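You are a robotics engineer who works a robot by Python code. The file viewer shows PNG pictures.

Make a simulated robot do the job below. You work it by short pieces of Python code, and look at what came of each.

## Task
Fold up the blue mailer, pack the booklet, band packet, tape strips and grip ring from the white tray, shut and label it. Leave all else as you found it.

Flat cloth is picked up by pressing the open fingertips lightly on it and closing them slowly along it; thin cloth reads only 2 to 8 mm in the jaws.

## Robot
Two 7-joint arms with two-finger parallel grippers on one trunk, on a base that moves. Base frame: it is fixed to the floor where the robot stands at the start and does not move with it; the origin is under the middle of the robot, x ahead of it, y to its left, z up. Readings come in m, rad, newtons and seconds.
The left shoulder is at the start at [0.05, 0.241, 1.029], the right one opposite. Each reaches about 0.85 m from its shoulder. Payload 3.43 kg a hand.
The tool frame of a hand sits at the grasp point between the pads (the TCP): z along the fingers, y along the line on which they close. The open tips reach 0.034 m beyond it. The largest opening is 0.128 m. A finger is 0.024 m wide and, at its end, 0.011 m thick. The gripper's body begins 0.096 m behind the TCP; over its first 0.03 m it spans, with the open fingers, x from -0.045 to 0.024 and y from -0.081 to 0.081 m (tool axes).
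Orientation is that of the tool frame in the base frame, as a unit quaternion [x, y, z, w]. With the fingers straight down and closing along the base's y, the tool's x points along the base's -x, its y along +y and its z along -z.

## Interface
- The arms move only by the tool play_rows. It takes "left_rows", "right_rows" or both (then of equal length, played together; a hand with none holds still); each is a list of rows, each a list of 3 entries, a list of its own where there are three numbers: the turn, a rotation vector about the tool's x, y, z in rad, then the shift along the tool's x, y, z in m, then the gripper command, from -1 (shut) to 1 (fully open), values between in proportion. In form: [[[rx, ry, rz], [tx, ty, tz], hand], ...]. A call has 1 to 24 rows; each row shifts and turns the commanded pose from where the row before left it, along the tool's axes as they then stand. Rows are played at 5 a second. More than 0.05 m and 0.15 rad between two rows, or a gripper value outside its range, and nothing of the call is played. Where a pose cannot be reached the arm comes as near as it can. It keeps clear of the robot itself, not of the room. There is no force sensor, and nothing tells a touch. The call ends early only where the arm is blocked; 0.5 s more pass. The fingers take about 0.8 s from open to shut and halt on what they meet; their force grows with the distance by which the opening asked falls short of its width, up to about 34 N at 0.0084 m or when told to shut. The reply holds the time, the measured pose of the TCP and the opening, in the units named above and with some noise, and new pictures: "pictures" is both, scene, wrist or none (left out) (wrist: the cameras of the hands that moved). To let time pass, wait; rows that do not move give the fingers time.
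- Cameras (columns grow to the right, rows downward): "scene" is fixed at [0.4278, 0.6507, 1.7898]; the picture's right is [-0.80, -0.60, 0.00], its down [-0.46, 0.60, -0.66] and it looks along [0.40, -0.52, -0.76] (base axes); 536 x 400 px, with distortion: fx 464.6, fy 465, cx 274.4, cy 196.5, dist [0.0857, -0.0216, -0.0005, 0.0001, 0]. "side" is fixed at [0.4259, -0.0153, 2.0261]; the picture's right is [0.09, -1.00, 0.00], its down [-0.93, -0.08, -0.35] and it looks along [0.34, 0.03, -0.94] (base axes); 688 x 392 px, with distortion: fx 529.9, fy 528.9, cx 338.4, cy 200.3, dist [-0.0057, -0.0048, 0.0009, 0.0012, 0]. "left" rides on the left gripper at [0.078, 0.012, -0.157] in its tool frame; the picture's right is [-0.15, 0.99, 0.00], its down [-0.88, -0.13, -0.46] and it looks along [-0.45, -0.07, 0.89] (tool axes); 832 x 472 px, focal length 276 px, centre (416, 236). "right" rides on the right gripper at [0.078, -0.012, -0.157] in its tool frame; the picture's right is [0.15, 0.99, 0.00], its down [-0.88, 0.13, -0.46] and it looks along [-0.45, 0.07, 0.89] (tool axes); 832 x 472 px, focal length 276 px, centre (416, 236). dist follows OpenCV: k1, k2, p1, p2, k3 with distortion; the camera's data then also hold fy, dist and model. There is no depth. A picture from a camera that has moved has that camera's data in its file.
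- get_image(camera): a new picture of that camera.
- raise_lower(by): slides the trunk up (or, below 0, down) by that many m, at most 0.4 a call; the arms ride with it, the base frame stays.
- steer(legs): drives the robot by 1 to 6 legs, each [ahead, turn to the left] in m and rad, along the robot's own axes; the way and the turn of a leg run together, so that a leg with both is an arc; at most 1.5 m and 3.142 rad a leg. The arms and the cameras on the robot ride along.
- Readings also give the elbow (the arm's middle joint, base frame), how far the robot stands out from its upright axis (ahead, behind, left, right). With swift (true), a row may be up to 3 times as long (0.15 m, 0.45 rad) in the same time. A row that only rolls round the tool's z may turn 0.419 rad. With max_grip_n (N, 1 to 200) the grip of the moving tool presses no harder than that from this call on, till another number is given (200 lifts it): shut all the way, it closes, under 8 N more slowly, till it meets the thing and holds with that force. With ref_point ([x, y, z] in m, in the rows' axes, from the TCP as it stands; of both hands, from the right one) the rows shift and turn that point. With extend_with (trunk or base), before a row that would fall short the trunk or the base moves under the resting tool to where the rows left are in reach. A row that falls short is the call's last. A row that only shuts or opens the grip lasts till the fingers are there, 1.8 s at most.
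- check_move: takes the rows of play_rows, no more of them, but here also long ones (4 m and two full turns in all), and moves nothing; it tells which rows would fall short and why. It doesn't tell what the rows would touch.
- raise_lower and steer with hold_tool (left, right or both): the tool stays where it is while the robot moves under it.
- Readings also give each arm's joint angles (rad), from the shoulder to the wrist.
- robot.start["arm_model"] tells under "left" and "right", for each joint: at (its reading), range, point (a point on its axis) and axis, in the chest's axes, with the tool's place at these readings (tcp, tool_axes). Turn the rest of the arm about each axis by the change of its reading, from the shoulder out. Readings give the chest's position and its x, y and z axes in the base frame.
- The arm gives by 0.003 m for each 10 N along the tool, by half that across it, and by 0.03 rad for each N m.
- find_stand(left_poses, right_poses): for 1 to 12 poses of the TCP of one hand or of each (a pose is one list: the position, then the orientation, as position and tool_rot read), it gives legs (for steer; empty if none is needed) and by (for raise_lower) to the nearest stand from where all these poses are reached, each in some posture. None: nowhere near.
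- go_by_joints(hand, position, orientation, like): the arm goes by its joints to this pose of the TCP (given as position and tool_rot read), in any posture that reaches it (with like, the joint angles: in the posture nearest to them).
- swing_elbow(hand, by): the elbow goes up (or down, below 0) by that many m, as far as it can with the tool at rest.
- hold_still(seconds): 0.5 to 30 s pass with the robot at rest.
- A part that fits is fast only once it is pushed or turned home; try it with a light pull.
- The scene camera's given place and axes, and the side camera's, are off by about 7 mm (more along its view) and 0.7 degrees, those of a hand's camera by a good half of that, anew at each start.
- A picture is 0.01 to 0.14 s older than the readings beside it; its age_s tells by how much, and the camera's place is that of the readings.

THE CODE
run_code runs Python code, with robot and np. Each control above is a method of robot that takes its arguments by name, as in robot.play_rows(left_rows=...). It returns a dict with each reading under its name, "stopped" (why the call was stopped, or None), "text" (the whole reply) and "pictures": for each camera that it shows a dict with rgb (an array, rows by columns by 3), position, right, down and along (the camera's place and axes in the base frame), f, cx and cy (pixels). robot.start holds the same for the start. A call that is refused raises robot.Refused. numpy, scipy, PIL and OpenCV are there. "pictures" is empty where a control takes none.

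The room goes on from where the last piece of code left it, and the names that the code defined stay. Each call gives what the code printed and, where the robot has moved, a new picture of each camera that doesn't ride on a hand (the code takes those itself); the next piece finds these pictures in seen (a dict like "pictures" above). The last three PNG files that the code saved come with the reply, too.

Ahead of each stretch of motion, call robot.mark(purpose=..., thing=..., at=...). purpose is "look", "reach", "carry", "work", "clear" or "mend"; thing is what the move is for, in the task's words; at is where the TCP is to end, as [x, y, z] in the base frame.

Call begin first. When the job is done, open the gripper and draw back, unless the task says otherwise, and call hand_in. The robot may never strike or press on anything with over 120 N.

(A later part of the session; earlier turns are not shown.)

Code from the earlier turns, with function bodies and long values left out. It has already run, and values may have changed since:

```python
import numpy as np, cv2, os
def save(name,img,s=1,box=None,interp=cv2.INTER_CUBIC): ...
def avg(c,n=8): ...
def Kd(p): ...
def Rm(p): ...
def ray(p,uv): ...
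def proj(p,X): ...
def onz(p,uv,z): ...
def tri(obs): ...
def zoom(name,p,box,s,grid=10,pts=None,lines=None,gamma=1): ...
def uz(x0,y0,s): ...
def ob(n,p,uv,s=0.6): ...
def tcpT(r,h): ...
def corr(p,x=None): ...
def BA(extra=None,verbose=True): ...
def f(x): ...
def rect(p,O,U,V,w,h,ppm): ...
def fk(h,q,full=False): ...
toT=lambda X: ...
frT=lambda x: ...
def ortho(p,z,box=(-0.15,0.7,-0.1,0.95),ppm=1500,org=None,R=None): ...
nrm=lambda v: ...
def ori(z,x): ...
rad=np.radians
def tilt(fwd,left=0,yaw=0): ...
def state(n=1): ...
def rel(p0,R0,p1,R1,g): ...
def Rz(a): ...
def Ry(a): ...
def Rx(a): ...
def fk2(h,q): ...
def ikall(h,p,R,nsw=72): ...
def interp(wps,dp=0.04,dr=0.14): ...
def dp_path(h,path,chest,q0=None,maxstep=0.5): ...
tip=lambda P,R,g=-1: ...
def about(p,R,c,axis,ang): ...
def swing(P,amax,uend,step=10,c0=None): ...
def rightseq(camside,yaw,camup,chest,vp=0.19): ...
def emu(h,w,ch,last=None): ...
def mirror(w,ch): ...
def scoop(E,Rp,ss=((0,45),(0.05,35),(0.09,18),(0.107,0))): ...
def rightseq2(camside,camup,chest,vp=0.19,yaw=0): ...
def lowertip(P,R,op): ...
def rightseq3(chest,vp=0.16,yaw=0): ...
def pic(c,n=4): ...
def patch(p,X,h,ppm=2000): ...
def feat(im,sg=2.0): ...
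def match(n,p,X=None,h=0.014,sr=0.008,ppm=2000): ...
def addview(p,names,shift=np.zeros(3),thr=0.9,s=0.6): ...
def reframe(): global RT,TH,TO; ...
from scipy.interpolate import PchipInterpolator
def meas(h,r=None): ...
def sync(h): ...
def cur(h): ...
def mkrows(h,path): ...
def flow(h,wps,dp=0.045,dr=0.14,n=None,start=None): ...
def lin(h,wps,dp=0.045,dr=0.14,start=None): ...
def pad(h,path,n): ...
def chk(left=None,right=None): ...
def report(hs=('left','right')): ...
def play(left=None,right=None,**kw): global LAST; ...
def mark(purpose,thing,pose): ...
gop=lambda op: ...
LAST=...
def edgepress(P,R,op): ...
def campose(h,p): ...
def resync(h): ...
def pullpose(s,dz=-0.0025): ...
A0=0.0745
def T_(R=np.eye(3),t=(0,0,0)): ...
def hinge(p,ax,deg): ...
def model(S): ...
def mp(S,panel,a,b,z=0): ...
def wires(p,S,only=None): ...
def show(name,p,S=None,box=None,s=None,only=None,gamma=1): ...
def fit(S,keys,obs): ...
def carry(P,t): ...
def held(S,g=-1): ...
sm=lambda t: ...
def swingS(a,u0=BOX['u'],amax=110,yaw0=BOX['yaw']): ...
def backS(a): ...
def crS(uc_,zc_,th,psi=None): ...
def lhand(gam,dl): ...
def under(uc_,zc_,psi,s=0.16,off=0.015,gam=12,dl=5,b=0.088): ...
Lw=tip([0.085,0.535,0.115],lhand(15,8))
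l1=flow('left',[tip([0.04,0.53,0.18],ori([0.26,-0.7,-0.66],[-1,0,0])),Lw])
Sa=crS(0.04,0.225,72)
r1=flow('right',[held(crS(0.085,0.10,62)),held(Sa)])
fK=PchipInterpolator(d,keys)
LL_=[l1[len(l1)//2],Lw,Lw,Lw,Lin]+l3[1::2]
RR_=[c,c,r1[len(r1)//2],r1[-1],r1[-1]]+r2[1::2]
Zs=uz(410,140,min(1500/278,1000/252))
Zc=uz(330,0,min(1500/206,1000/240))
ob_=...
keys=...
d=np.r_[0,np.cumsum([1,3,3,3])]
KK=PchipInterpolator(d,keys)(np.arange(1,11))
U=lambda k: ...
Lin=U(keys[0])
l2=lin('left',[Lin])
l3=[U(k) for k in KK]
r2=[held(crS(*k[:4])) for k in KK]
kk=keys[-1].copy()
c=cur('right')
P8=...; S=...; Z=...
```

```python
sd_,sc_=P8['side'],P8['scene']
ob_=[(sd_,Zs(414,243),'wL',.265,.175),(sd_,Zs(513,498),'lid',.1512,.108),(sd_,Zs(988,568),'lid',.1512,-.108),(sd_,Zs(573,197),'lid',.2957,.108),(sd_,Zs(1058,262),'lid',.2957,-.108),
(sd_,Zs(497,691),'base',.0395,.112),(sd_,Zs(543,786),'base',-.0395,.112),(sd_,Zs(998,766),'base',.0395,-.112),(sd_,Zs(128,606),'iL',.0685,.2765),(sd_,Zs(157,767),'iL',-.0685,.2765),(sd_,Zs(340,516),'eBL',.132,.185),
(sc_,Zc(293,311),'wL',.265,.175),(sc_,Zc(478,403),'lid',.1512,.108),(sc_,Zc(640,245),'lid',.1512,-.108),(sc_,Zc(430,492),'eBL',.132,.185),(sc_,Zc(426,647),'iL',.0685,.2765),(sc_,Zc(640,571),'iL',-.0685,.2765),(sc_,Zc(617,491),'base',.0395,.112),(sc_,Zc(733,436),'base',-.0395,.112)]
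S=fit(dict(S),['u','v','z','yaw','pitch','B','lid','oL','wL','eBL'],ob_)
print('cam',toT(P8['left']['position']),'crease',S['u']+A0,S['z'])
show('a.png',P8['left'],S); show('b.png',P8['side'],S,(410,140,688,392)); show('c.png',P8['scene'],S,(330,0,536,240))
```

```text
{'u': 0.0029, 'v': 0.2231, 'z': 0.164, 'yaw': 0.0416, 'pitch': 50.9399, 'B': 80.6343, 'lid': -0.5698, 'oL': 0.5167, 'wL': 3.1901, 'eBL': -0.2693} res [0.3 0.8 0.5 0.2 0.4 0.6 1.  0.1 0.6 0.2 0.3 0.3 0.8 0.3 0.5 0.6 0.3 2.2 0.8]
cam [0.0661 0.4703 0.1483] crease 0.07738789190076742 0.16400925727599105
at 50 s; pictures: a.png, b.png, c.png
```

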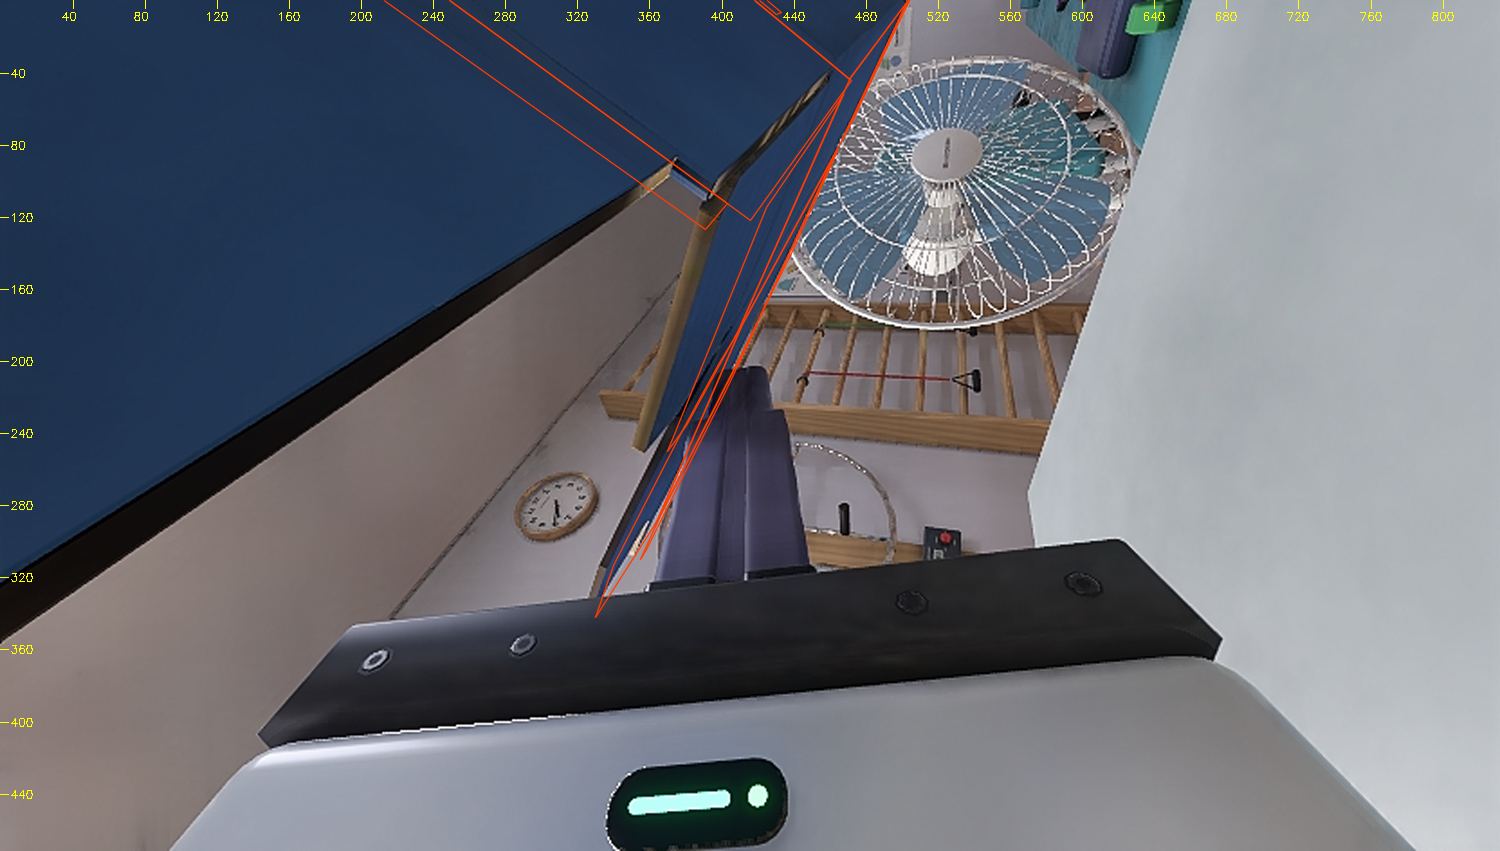

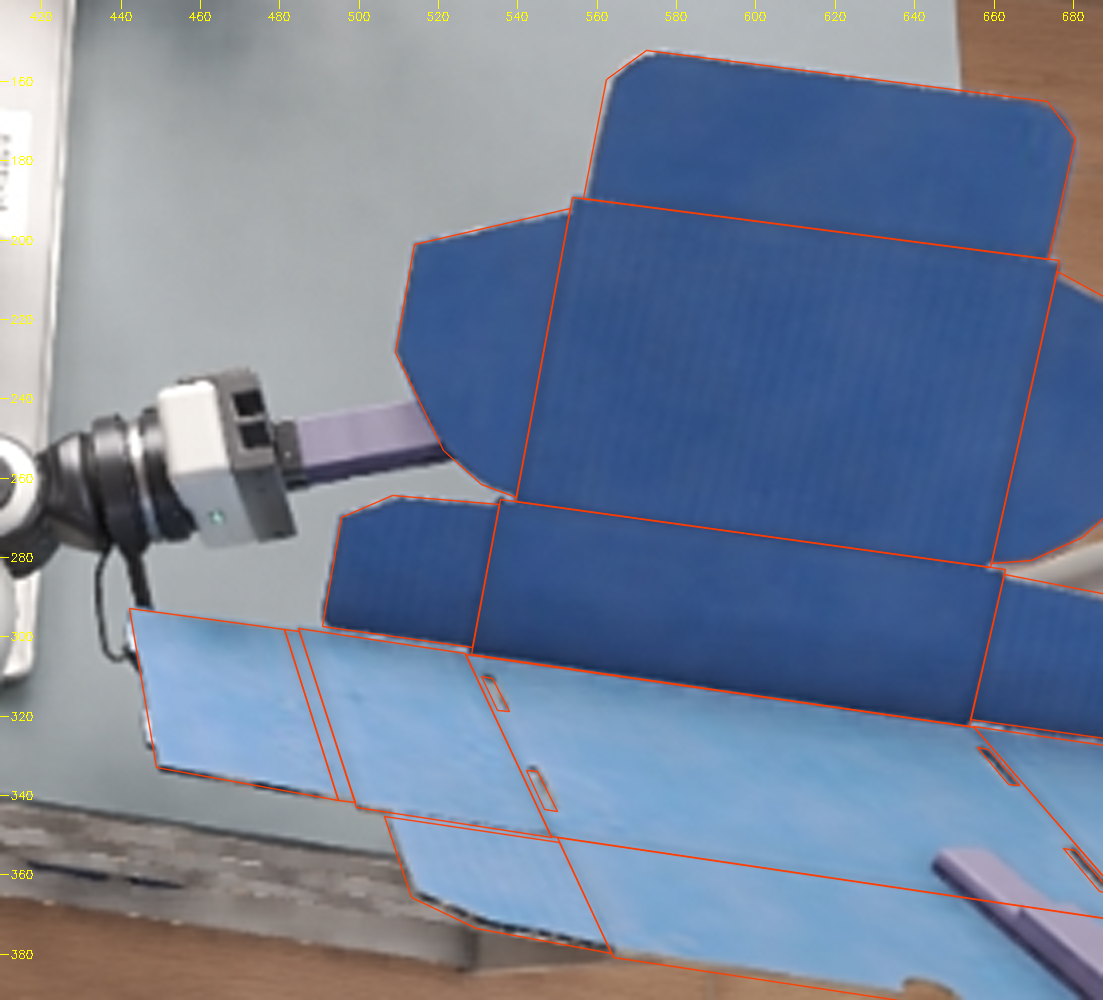

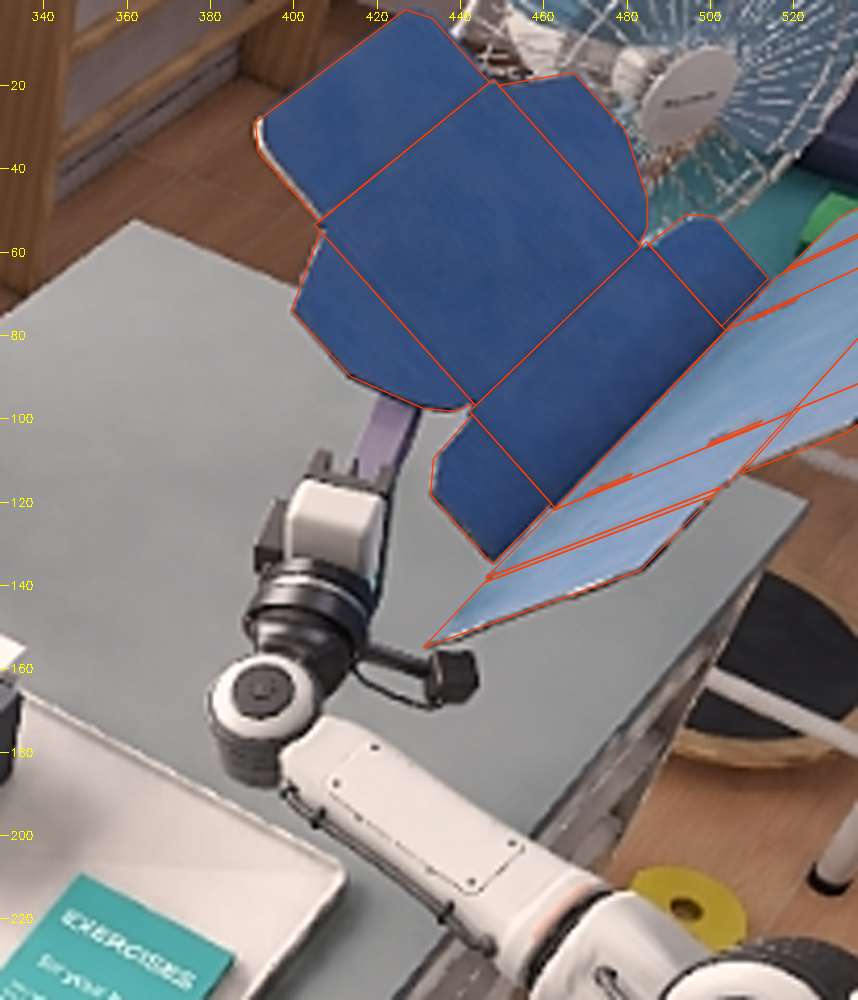

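```python
def crP(uc_,zc_,th): return held(dict(crS(uc_,zc_,th,0),u=uc_-A0-0.005))
Lnow=cur('left')
rA=[crP(0.058,0.173,55),crP(0.035,0.182,58)]
keys=np.array([(0.035,0.182,58,17,0.158,.014,14,-18),(0.035,0.184,58,34,0.168,.014,14,-15),(0.065,0.195,52,40.5,0.175,.014,15,-18),(0.10,0.20,44,49,0.175,.014,16,-20)])
d=np.r_[0,np.cumsum([3,2,2])]; KK=PchipInterpolator(d,keys)(np.arange(1,8))
U=lambda k:under(k[0],k[1],k[3],k[4],k[5],k[6],k[7],b=0.086)
l3=[U(k) for k in KK]; r2=[crP(*k[:3]) for k in KK]
kk=keys[-1].copy(); kk[5]=0.03; l3+= [l3[-1],U(kk)]
for P,k in zip(l3,KK):
    cam=P[0]+P[1]@[0.078,0.012,-0.165]; rel_=cam[[0,2]]-k[:2]; th=rad(k[2]); print(rel_,'above plane',round(rel_@[np.sin(th),np.cos(th)],3),'along',round(rel_@[-np.cos(th),np.sin(th)],3))
if chk([Lnow]*2+l3,rA+r2):
    mark('work','blue mailer',l3[-1]); play([Lnow]*2+l3,rA+r2)
    S=dict(crS(*keys[-1][:4]),v=0.225)
    P8={k:pic(k) for k in ('left','side','scene')}
    Z=show('a.png',P8['left'],S); Zs=show('b.png',P8['side'],S,(410,100,688,392)); Zc=show('c.png',P8['scene'],S,(330,0,536,240))
```

```text
[ 0.0296 -0.0093] above plane 0.02 along -0.024
[0.0266 0.0099] above plane 0.028 along -0.006
[0.0234 0.0244] above plane 0.033 along 0.008
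[0.0207 0.0321] above plane 0.035 along 0.015
[0.0155 0.0368] above plane 0.035 along 0.019
[0.0065 0.0435] above plane 0.034 along 0.028
[-0.0042  0.0515] above plane 0.034 along 0.039
check(11 rows): every row is in reach
NOTE None ["left joints allow a turn about the tool's z of: [3.142, -3.142]", "right joints allow a turn about the tool's z of: [3.316, -2.793]"]
t 52.4 chest [-0.4511  0.3162  0.3549]
left tcp [0.2268 0.3418 0.2993] tip [0.2359 0.3111 0.3108] err mm [-1.4 -1.7 -1.5] rot [ 0.004  0.001 -0.006] open 0.0002 q [1.026, 0.152, -0.511, 0.73, 2.423, -1.091, 0.023]
right tcp [-0.0218  0.1687  0.3129] tip [0.0018 0.1773 0.2899] err mm [ 0.3  1.9 -1.9] rot [ 0.003  0.006 -0.   ] open 0.0026 q [1.82, 1.049, -1.286, 2.454, 1.299, -1.414, -0.204]
at 52 s; pictures: scene, side, a.png, b.png, c.png
```

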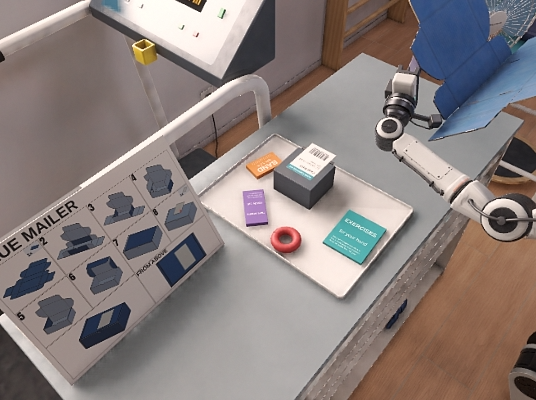

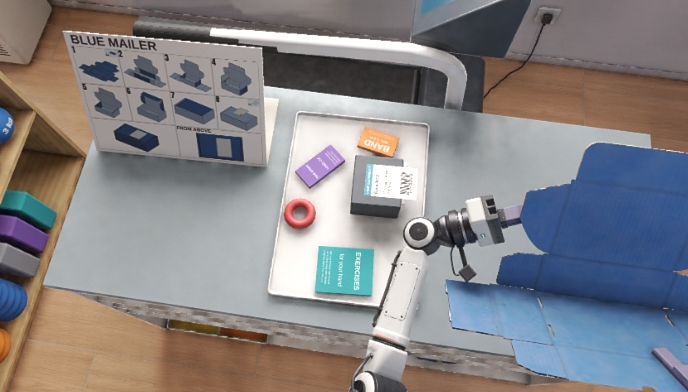

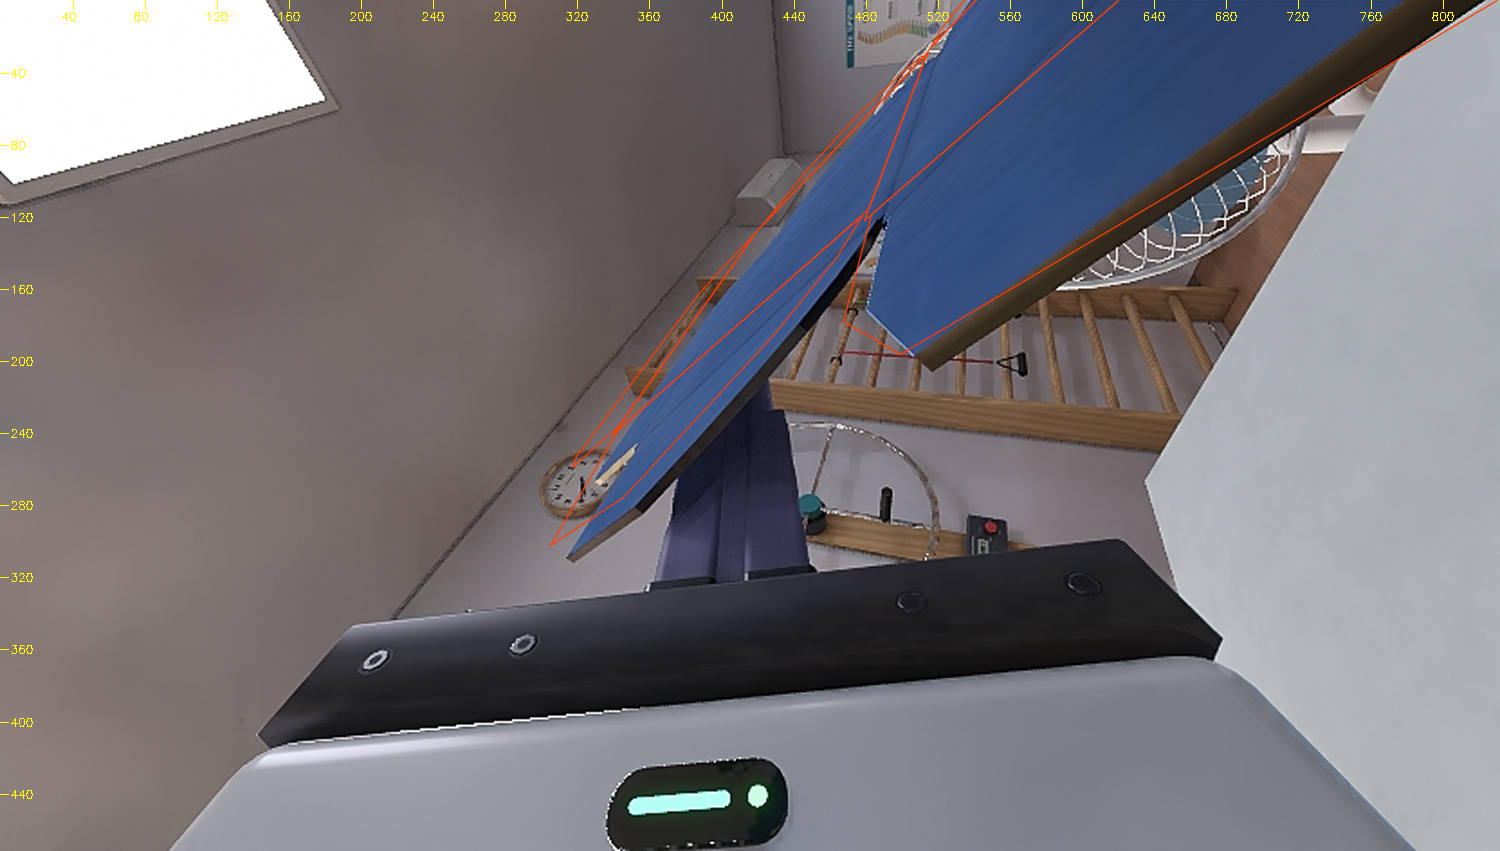

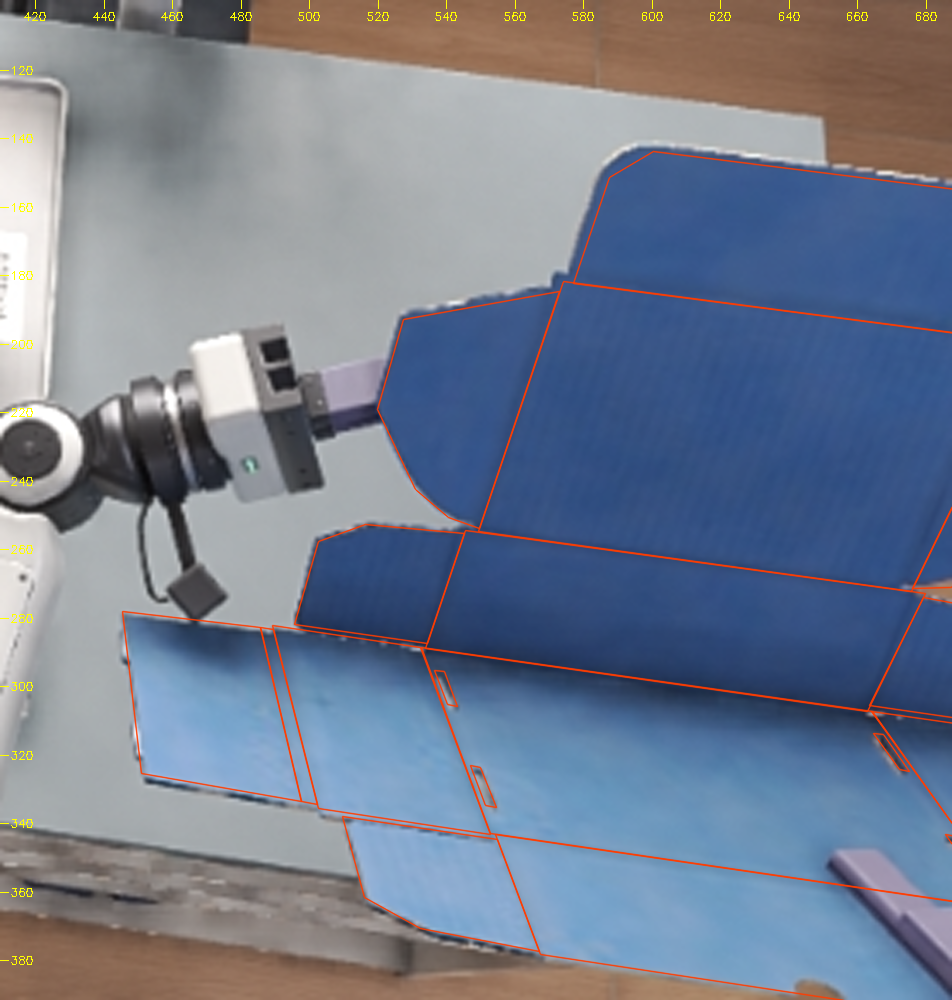

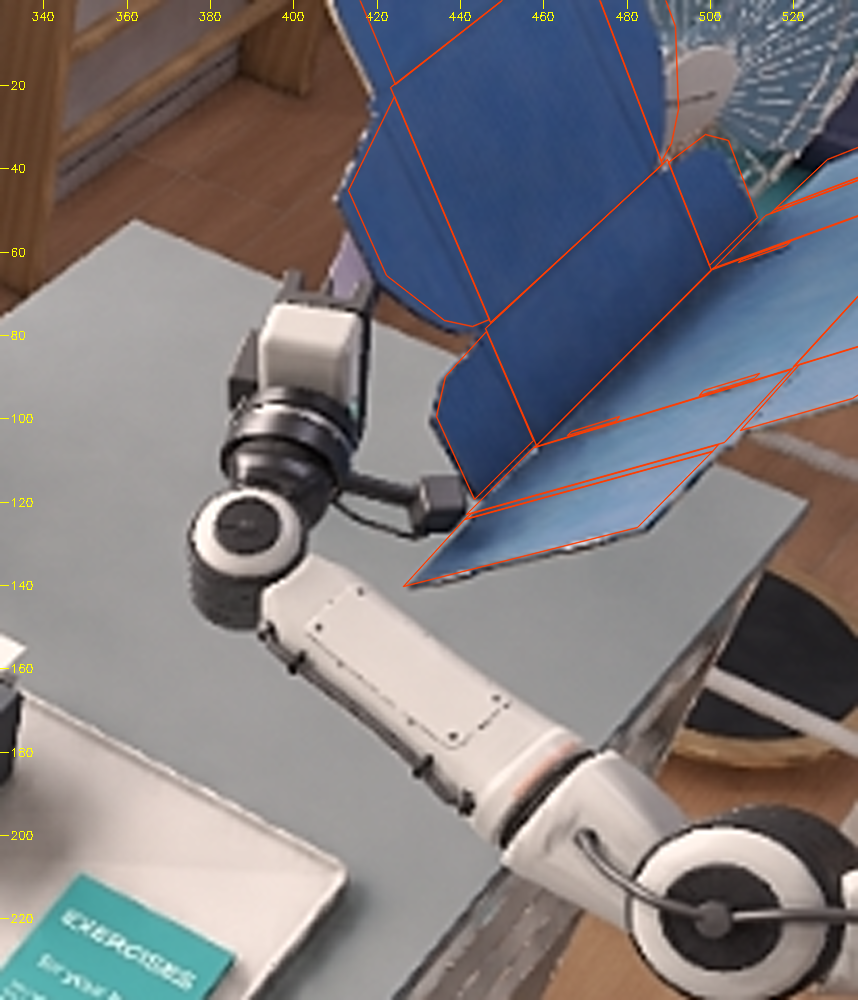

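```python
sd_,sc_,lf_=P8['side'],P8['scene'],P8['left']
ob_=[(sd_,Zs(401,316),'wL',.265,.175),(sd_,Zs(474,527),'lid',.1512,.108),(sd_,Zs(903,590),'lid',.1512,-.108),(sd_,Zs(555,273),'lid',.2957,.108),
(sd_,Zs(445,689),'base',.0395,.112),(sd_,Zs(485,788),'base',-.0395,.112),(sd_,Zs(891,753),'base',.0395,-.112),(sd_,Zs(121,612),'iL',.0685,.2765),(sd_,Zs(144,779),'iL',-.0685,.2765),(sd_,Zs(315,540),'eBL',.132,.185),
(sc_,Zc(335,198),'wL',.265,.175),(sc_,Zc(481,327),'lid',.1512,.108),(sc_,Zc(657,165),'lid',.1512,-.108),(sc_,Zc(431,420),'eBL',.132,.185),(sc_,Zc(406,588),'iL',.0685,.2765),(sc_,Zc(642,531),'iL',-.0685,.2765),(sc_,Zc(595,430),'base',.0395,.112),(sc_,Zc(730,386),'base',-.0395,.112),
(lf_,Z(570,559),'wL',.265,.175),(lf_,Z(883,217),'lid',.1512,.108),(lf_,Z(640,513),'wL',.214,.175)]
S=fit(dict(S),['u','v','z','yaw','pitch','B','lid','oL','wL','eBL'],ob_)
p,R=meas('left'); T=model(S)['lid'][0]; print('tip in lid frame',np.linalg.inv(T)@np.r_[p+0.034*R[:,2],1])
```

```text
{'u': 0.0244, 'v': 0.2253, 'z': 0.1998, 'yaw': 0.2366, 'pitch': 43.9639, 'B': 89.3839, 'lid': 1.1874, 'oL': 0.0512, 'wL': 0.8399, 'eBL': -0.6717} res [1.1 0.6 0.9 0.5 0.4 0.9 0.3 0.7 1.1 0.1 0.6 0.9 0.7 0.1 0.1 0.4 0.5 0.3 0.5 0.8 1.5]
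tip in lid frame [ 0.2486  0.0849 -0.0228  1.    ]
at 52 s; pictures: none, as the robot has not moved
```

```python
kk=keys[-1].copy(); kk[5]=0.048; kk[4]=0.165
Lo=under(kk[0],kk[1],kk[3],kk[4],kk[5],kk[6],kk[7],b=0.098)
mark('clear','blue mailer',Lo); play([Lo])
P9={k:pic(k) for k in ('left','side','scene')}
Z=show('a.png',P9['left'],S); Zc=show('c.png',P9['scene'],S,(330,0,536,240))
```

```text
NOTE None ["left joints allow a turn about the tool's z of: [2.967, -3.142]"]
t 53.2 chest [-0.4512  0.316   0.3549]
left tcp [0.2326 0.3526 0.2794] tip [0.2418 0.3219 0.2908] err mm [-2.5 -2.9 -2.1] rot [ 0.007  0.    -0.004] open 0.0002 q [1.047, 0.136, -0.49, 0.602, 2.428, -1.173, -0.04]
at 53 s; pictures: scene, side, a.png, c.png
```

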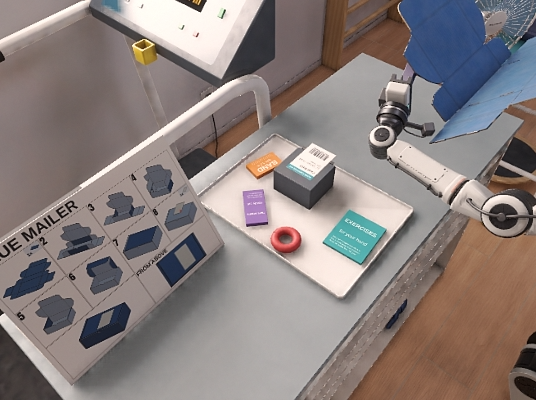

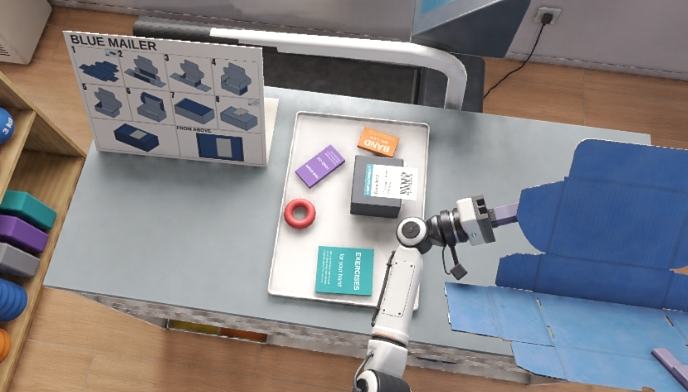

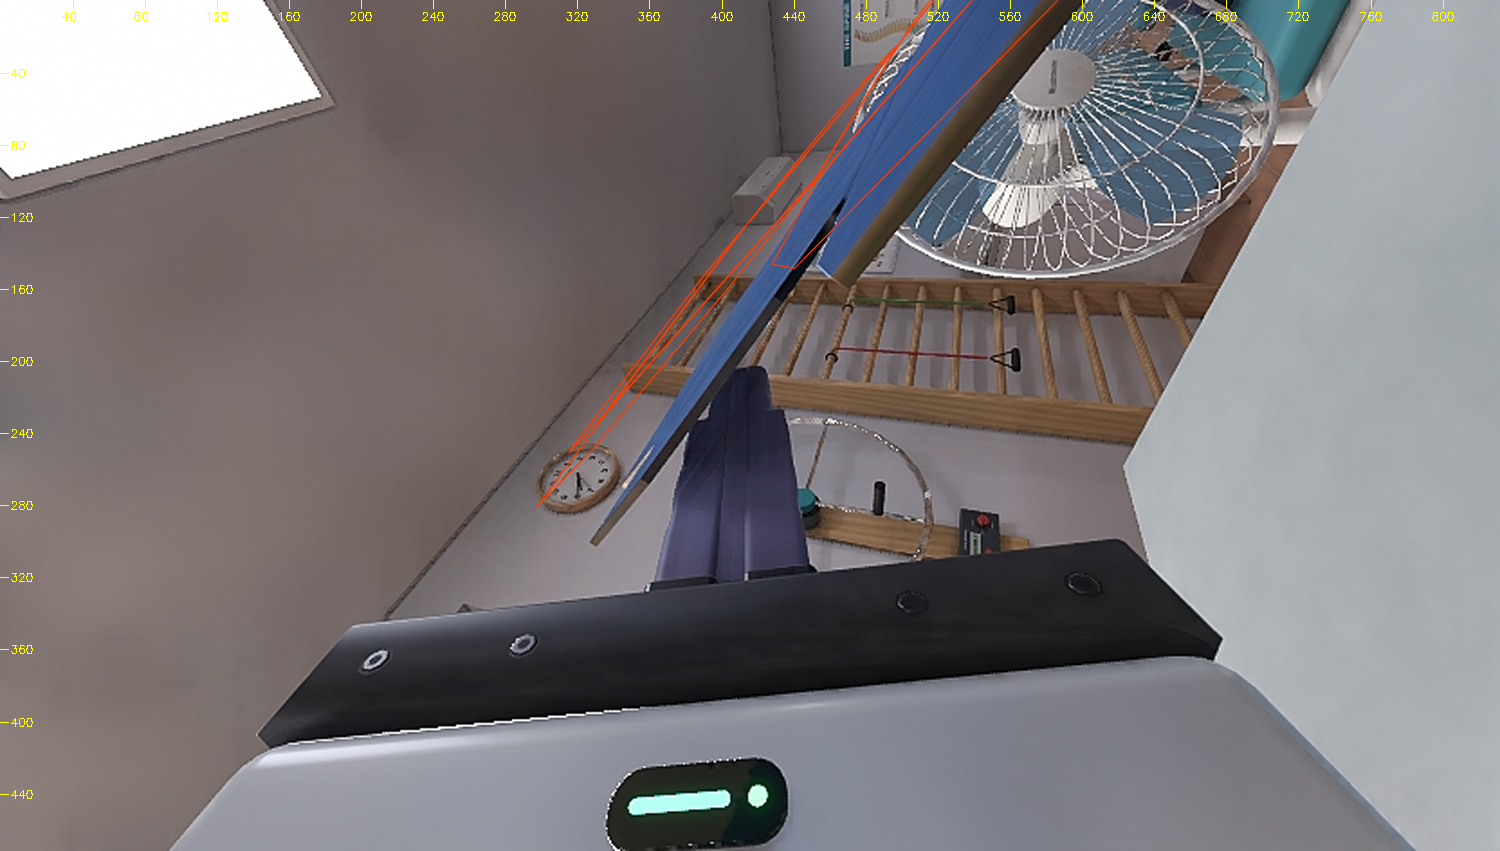

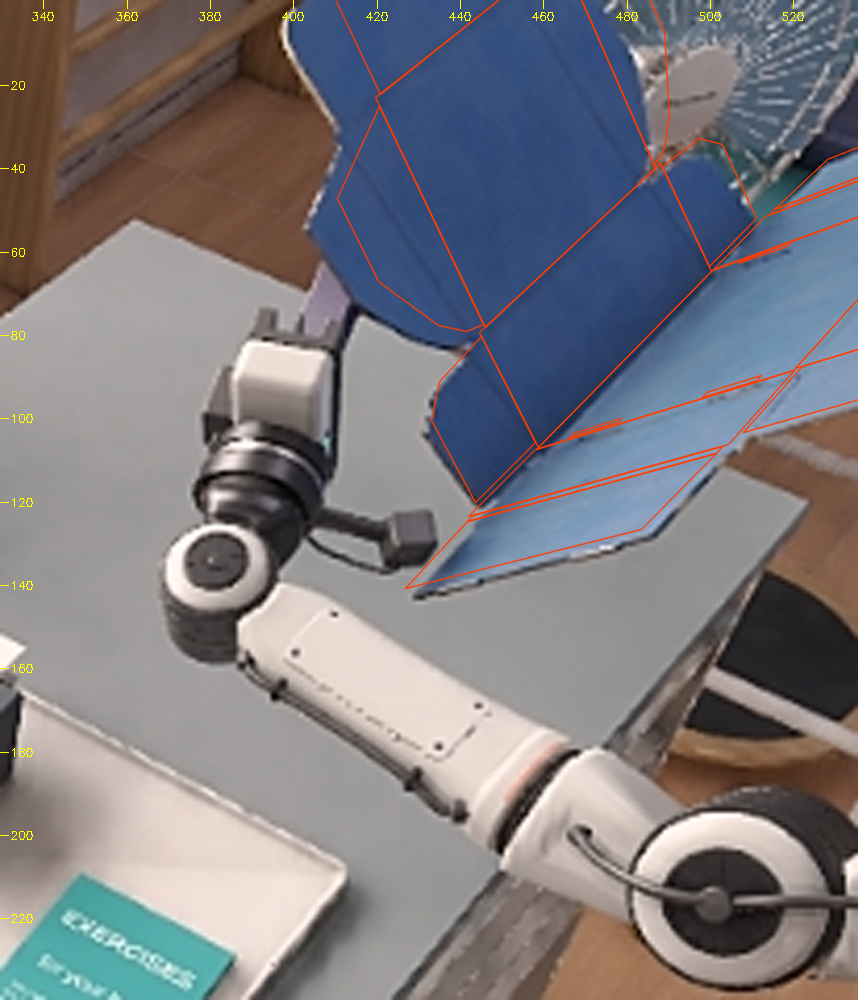

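```python
def Uk(psi,s=0.175,gam=16,dl=-20,off=0.014,c=(0.099,0.20),b=0.086): return under(c[0],c[1],psi,s,off,gam,dl,b)
l4=[Uk(45,0.172,16,-20),Uk(52,0.175,14,-20),Uk(59,0.175,11,-20),Uk(64,0.175,8,-20),Uk(64,0.175,8,-20),Uk(60,0.175,9,-20),Uk(55,0.175,11,-20)]
if chk(l4):
    mark('work','blue mailer',l4[-1]); play(l4)
    P9={k:pic(k) for k in ('left','side','scene')}
    S2=dict(S,B=44+58,lid=0)
    Z=show('a.png',P9['left'],S2); Zs=show('b.png',P9['side'],S2,(410,100,688,392)); Zc=show('c.png',P9['scene'],S2,(330,0,536,240))
```

```text
check(7 rows): every row is in reach
NOTE None ["left joints allow a turn about the tool's z of: [3.142, -2.967]"]
t 55.0 chest [-0.4509  0.3166  0.3561]
left tcp [0.2027 0.3434 0.3226] tip [0.2092 0.3121 0.3342] err mm [-1.7 -0.8 -1.1] rot [ 0.001  0.002 -0.002] open 0.0002 q [1.026, 0.199, -0.538, 0.822, 2.443, -1.122, 0.082]
at 55 s; pictures: scene, side, a.png, b.png, c.png
```

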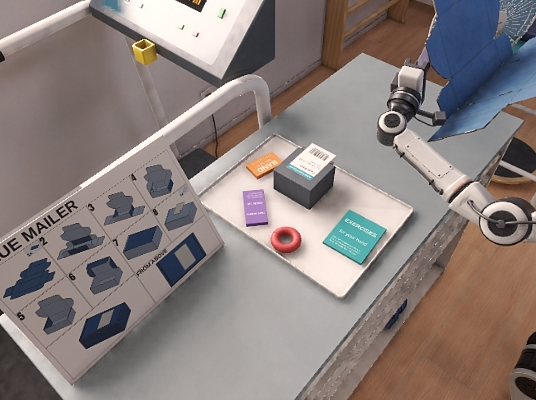

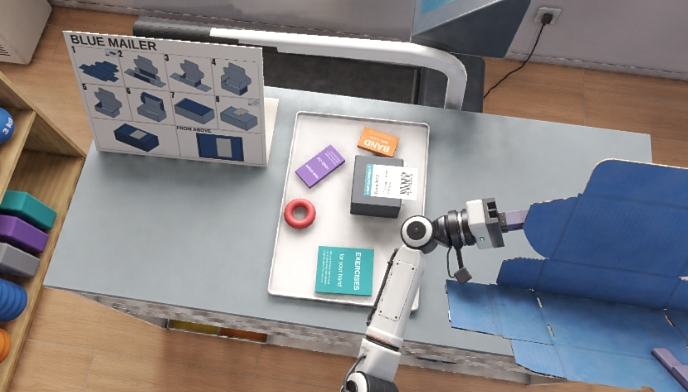

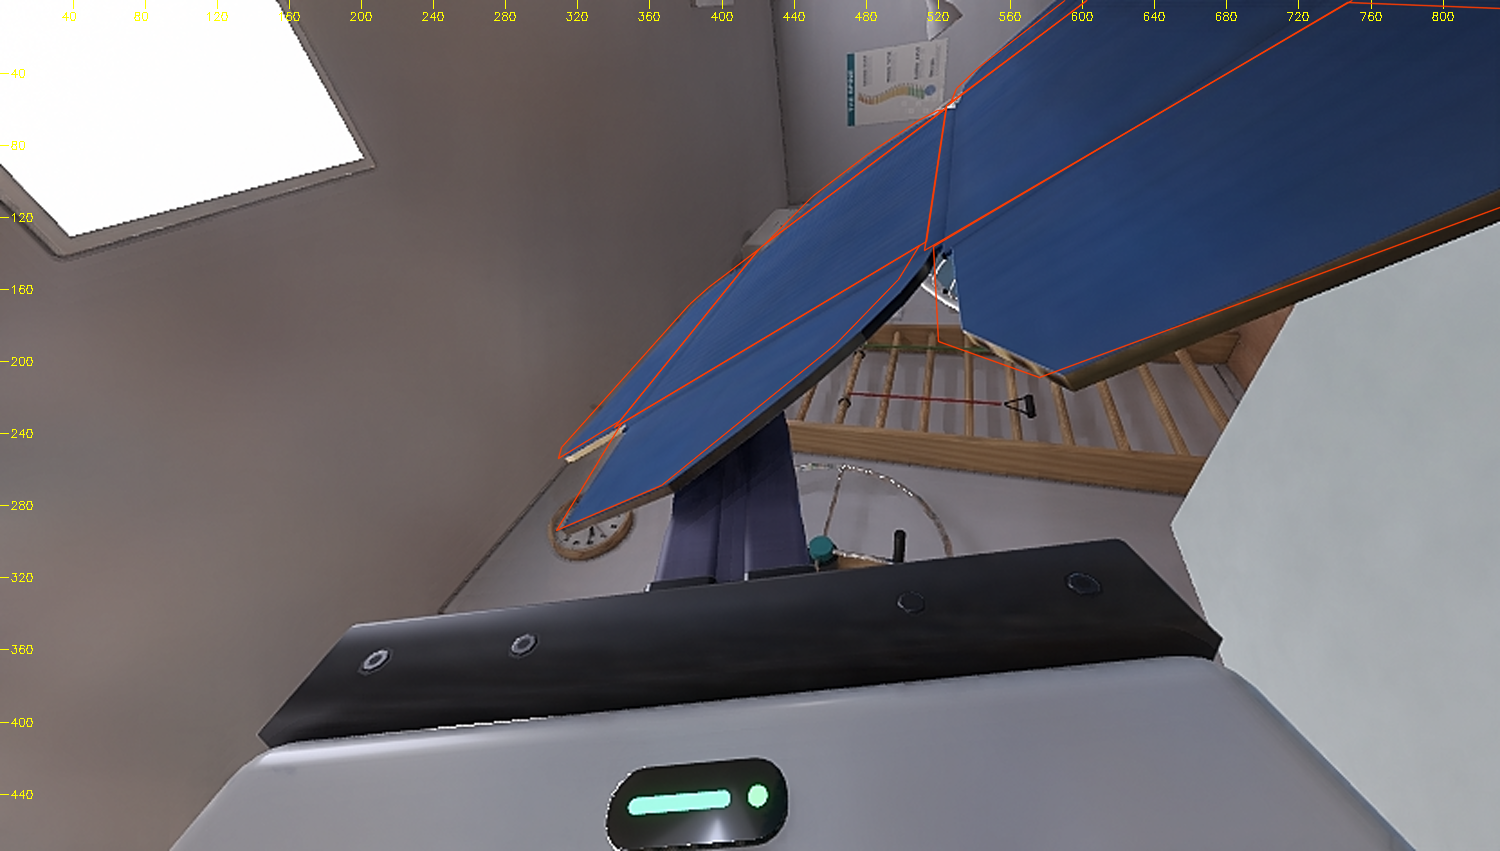

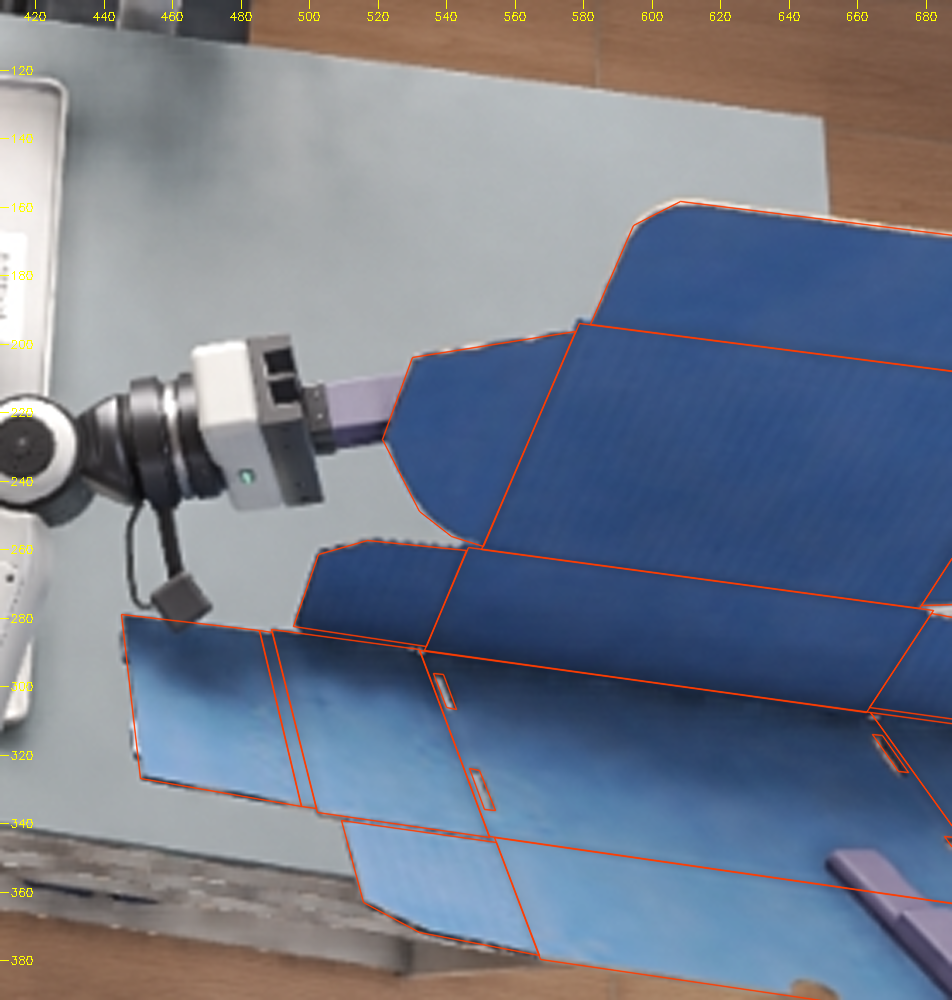

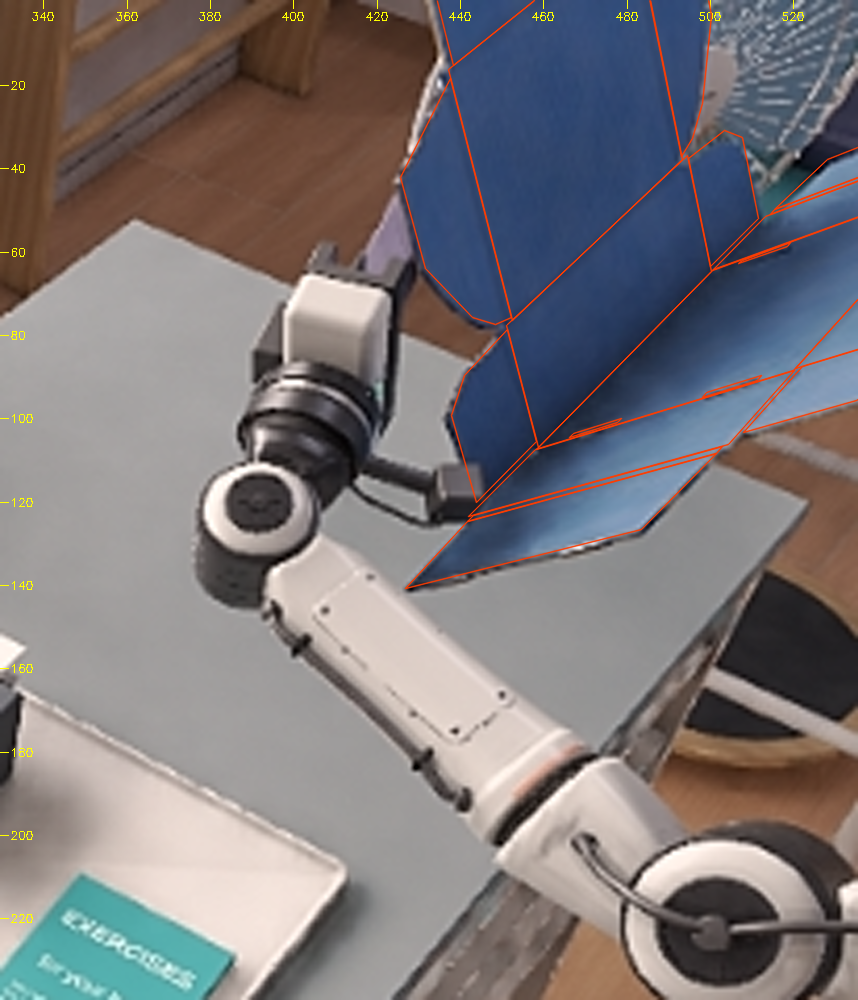

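```python
def crP(uc_,zc_,th): return held(dict(crS(uc_,zc_,th,0),u=uc_-A0))
def U2(k):
    ns=np.sin(rad(k[5]))*np.sin(rad(k[3]))+np.sin(rad(k[6]))*np.cos(rad(k[3]))
    return under(k[0],k[1],k[3],k[4],0.014+max(0,0.087*ns+0.008*np.cos(rad(k[3]))),k[5],k[6],b=0.086)
keys=np.array([(0.095,0.20,44,57,0.175,11,-20),(0.12,0.14,42,58,0.175,19,-20),(0.122,0.06,39,60,0.175,20,-14),(0.118,0.014,30,68,0.175,17,-5),(0.115,0.004,15,82,0.175,8,3),(0.1145,0.002,0,96,0.175,0,5)])
d=np.r_[0,np.cumsum([3,3,3,3,3])]; KK=PchipInterpolator(d,keys)(np.arange(1,16))
l5=[U2(k) for k in KK]; r5=[crP(*k[:3]) for k in KK]
for P,k in zip(l5,KK):
    cam=P[0]+P[1]@[0.078,0.012,-0.165]; rel_=cam[[0,2]]-k[:2]; th=rad(k[2]); print(round(rel_@[np.sin(th),np.cos(th)],3),end=' ')
if chk(l5,r5):
    mark('work','blue mailer',l5[-1]); play(l5,r5)
    S=dict(S,u=0.04,v=0.226,z=0,pitch=0,yaw=0,B=96,lid=0)
    P9={k:pic(k) for k in ('left','side','scene','right')}
    Z=show('a.png',P9['left'],S); Zs=show('b.png',P9['side'],S,(410,200,688,392)); Zc=show('c.png',P9['scene'],S,(330,0,536,240))
```

```text
0.037 0.034 0.033 0.035 0.041 0.048 0.058 0.073 0.089 0.108 0.13 0.148 0.161 0.172 0.181 check(15 rows): right hand would fall short: row 6, 7, 8, 9, 10, 11, 12, 13, 14, 15 (row 6: joint 4 at its end (1 is at the shoulder); short by 0.018 m and 0.017 rad; another posture of the arm reaches the last pose; with extend_with the robot looks for a place from which the rows are in reach)
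at 55 s; pictures: scene, side
```

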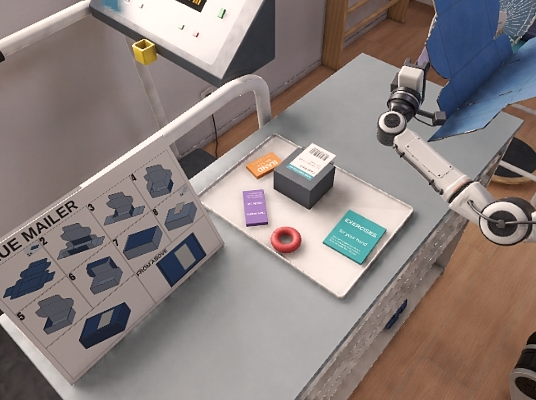

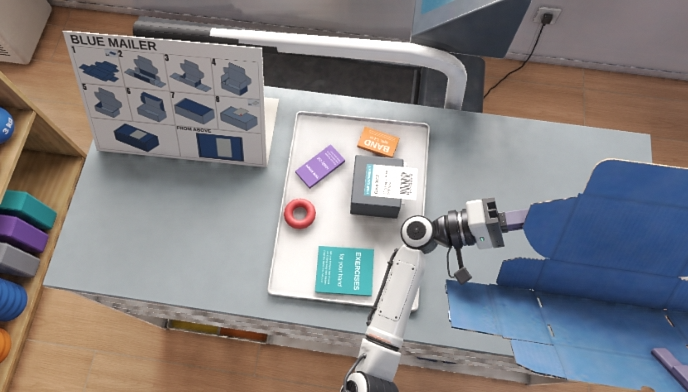

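```python
keys=np.array([(0.095,0.20,44,57,0.175,11,-20),(0.112,0.14,48,55,0.175,20,-21),(0.118,0.055,48,56,0.175,22,-14),(0.124,0.010,37,65,0.175,21,-5),(0.118,0.004,18,81,0.175,9,3),(0.1145,0.002,0,96,0.175,0,5)])
d=np.r_[0,np.cumsum([3,3,3,3,3])]; KK=PchipInterpolator(d,keys)(np.arange(1,16))
l5=[U2(k) for k in KK]; r5=[crP(*k[:3]) for k in KK]
ch=toT(LAST['chest position'])
def wd(h,P): return np.linalg.norm(P[0]-0.236*P[1][:,2]-(ch+Rz(0.0213)@[0.05,0.2412*(1 if h=='left' else -1),0]))
print(wd('right',cur('right')))
for P,Q,k in zip(l5,r5,KK):
    cam=P[0]+P[1]@[0.078,0.012,-0.165]; rel_=cam[[0,2]]-k[:2]; th=rad(k[2]); print(round(rel_@[np.sin(th),np.cos(th)],3),round(wd('left',P),3),round(wd('right',Q),3))
if chk(l5,r5):
    mark('work','blue mailer',l5[-1]); play(l5,r5)
    S=dict(S,u=0.04,v=0.226,z=0,pitch=0,yaw=0,B=96,lid=0)
    P9={k:pic(k) for k in ('left','side','scene','right')}
    Z=show('a.png',P9['left'],S); Zs=show('b.png',P9['side'],S,(410,200,688,392)); Zc=show('c.png',P9['scene'],S,(330,0,536,240))
```

```text
0.24205530559123514
0.033 0.569 0.253
0.027 0.572 0.259
0.023 0.577 0.26
0.024 0.585 0.255
0.029 0.593 0.253
0.034 0.599 0.254
0.043 0.602 0.25
0.056 0.6 0.241
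0.072 0.592 0.236
0.093 0.582 0.236
0.12 0.573 0.248
0.142 0.565 0.271
0.158 0.556 0.302
0.171 0.547 0.336
0.181 0.539 0.373
check(15 rows): every row is in reach
NOTE None ["left joints allow a turn about the tool's z of: [3.142, -3.142]", "right joints allow a turn about the tool's z of: [2.443, -3.665]"]
t 58.5 chest [-0.4498  0.3156  0.3549]
left tcp [0.1118 0.3464 0.1773] tip [0.112  0.3126 0.1739] err mm [ 1.6 -0.3 -3.2] rot [ 0.012 -0.001  0.007] open 0.0002 q [0.883, 0.415, -0.737, 1.114, 2.22, -1.218, 0.147]
right tcp [-0.0489  0.168   0.0029] tip [-0.016   0.1767  0.0029] err mm [-0.3  1.2 -0.7] rot [-0.002 -0.     0.006] open 0.0026 q [0.628, 0.843, -1.946, 1.962, -1.279, -1.414, 0.545]
at 58 s; pictures: scene, side, a.png, b.png, c.png
```

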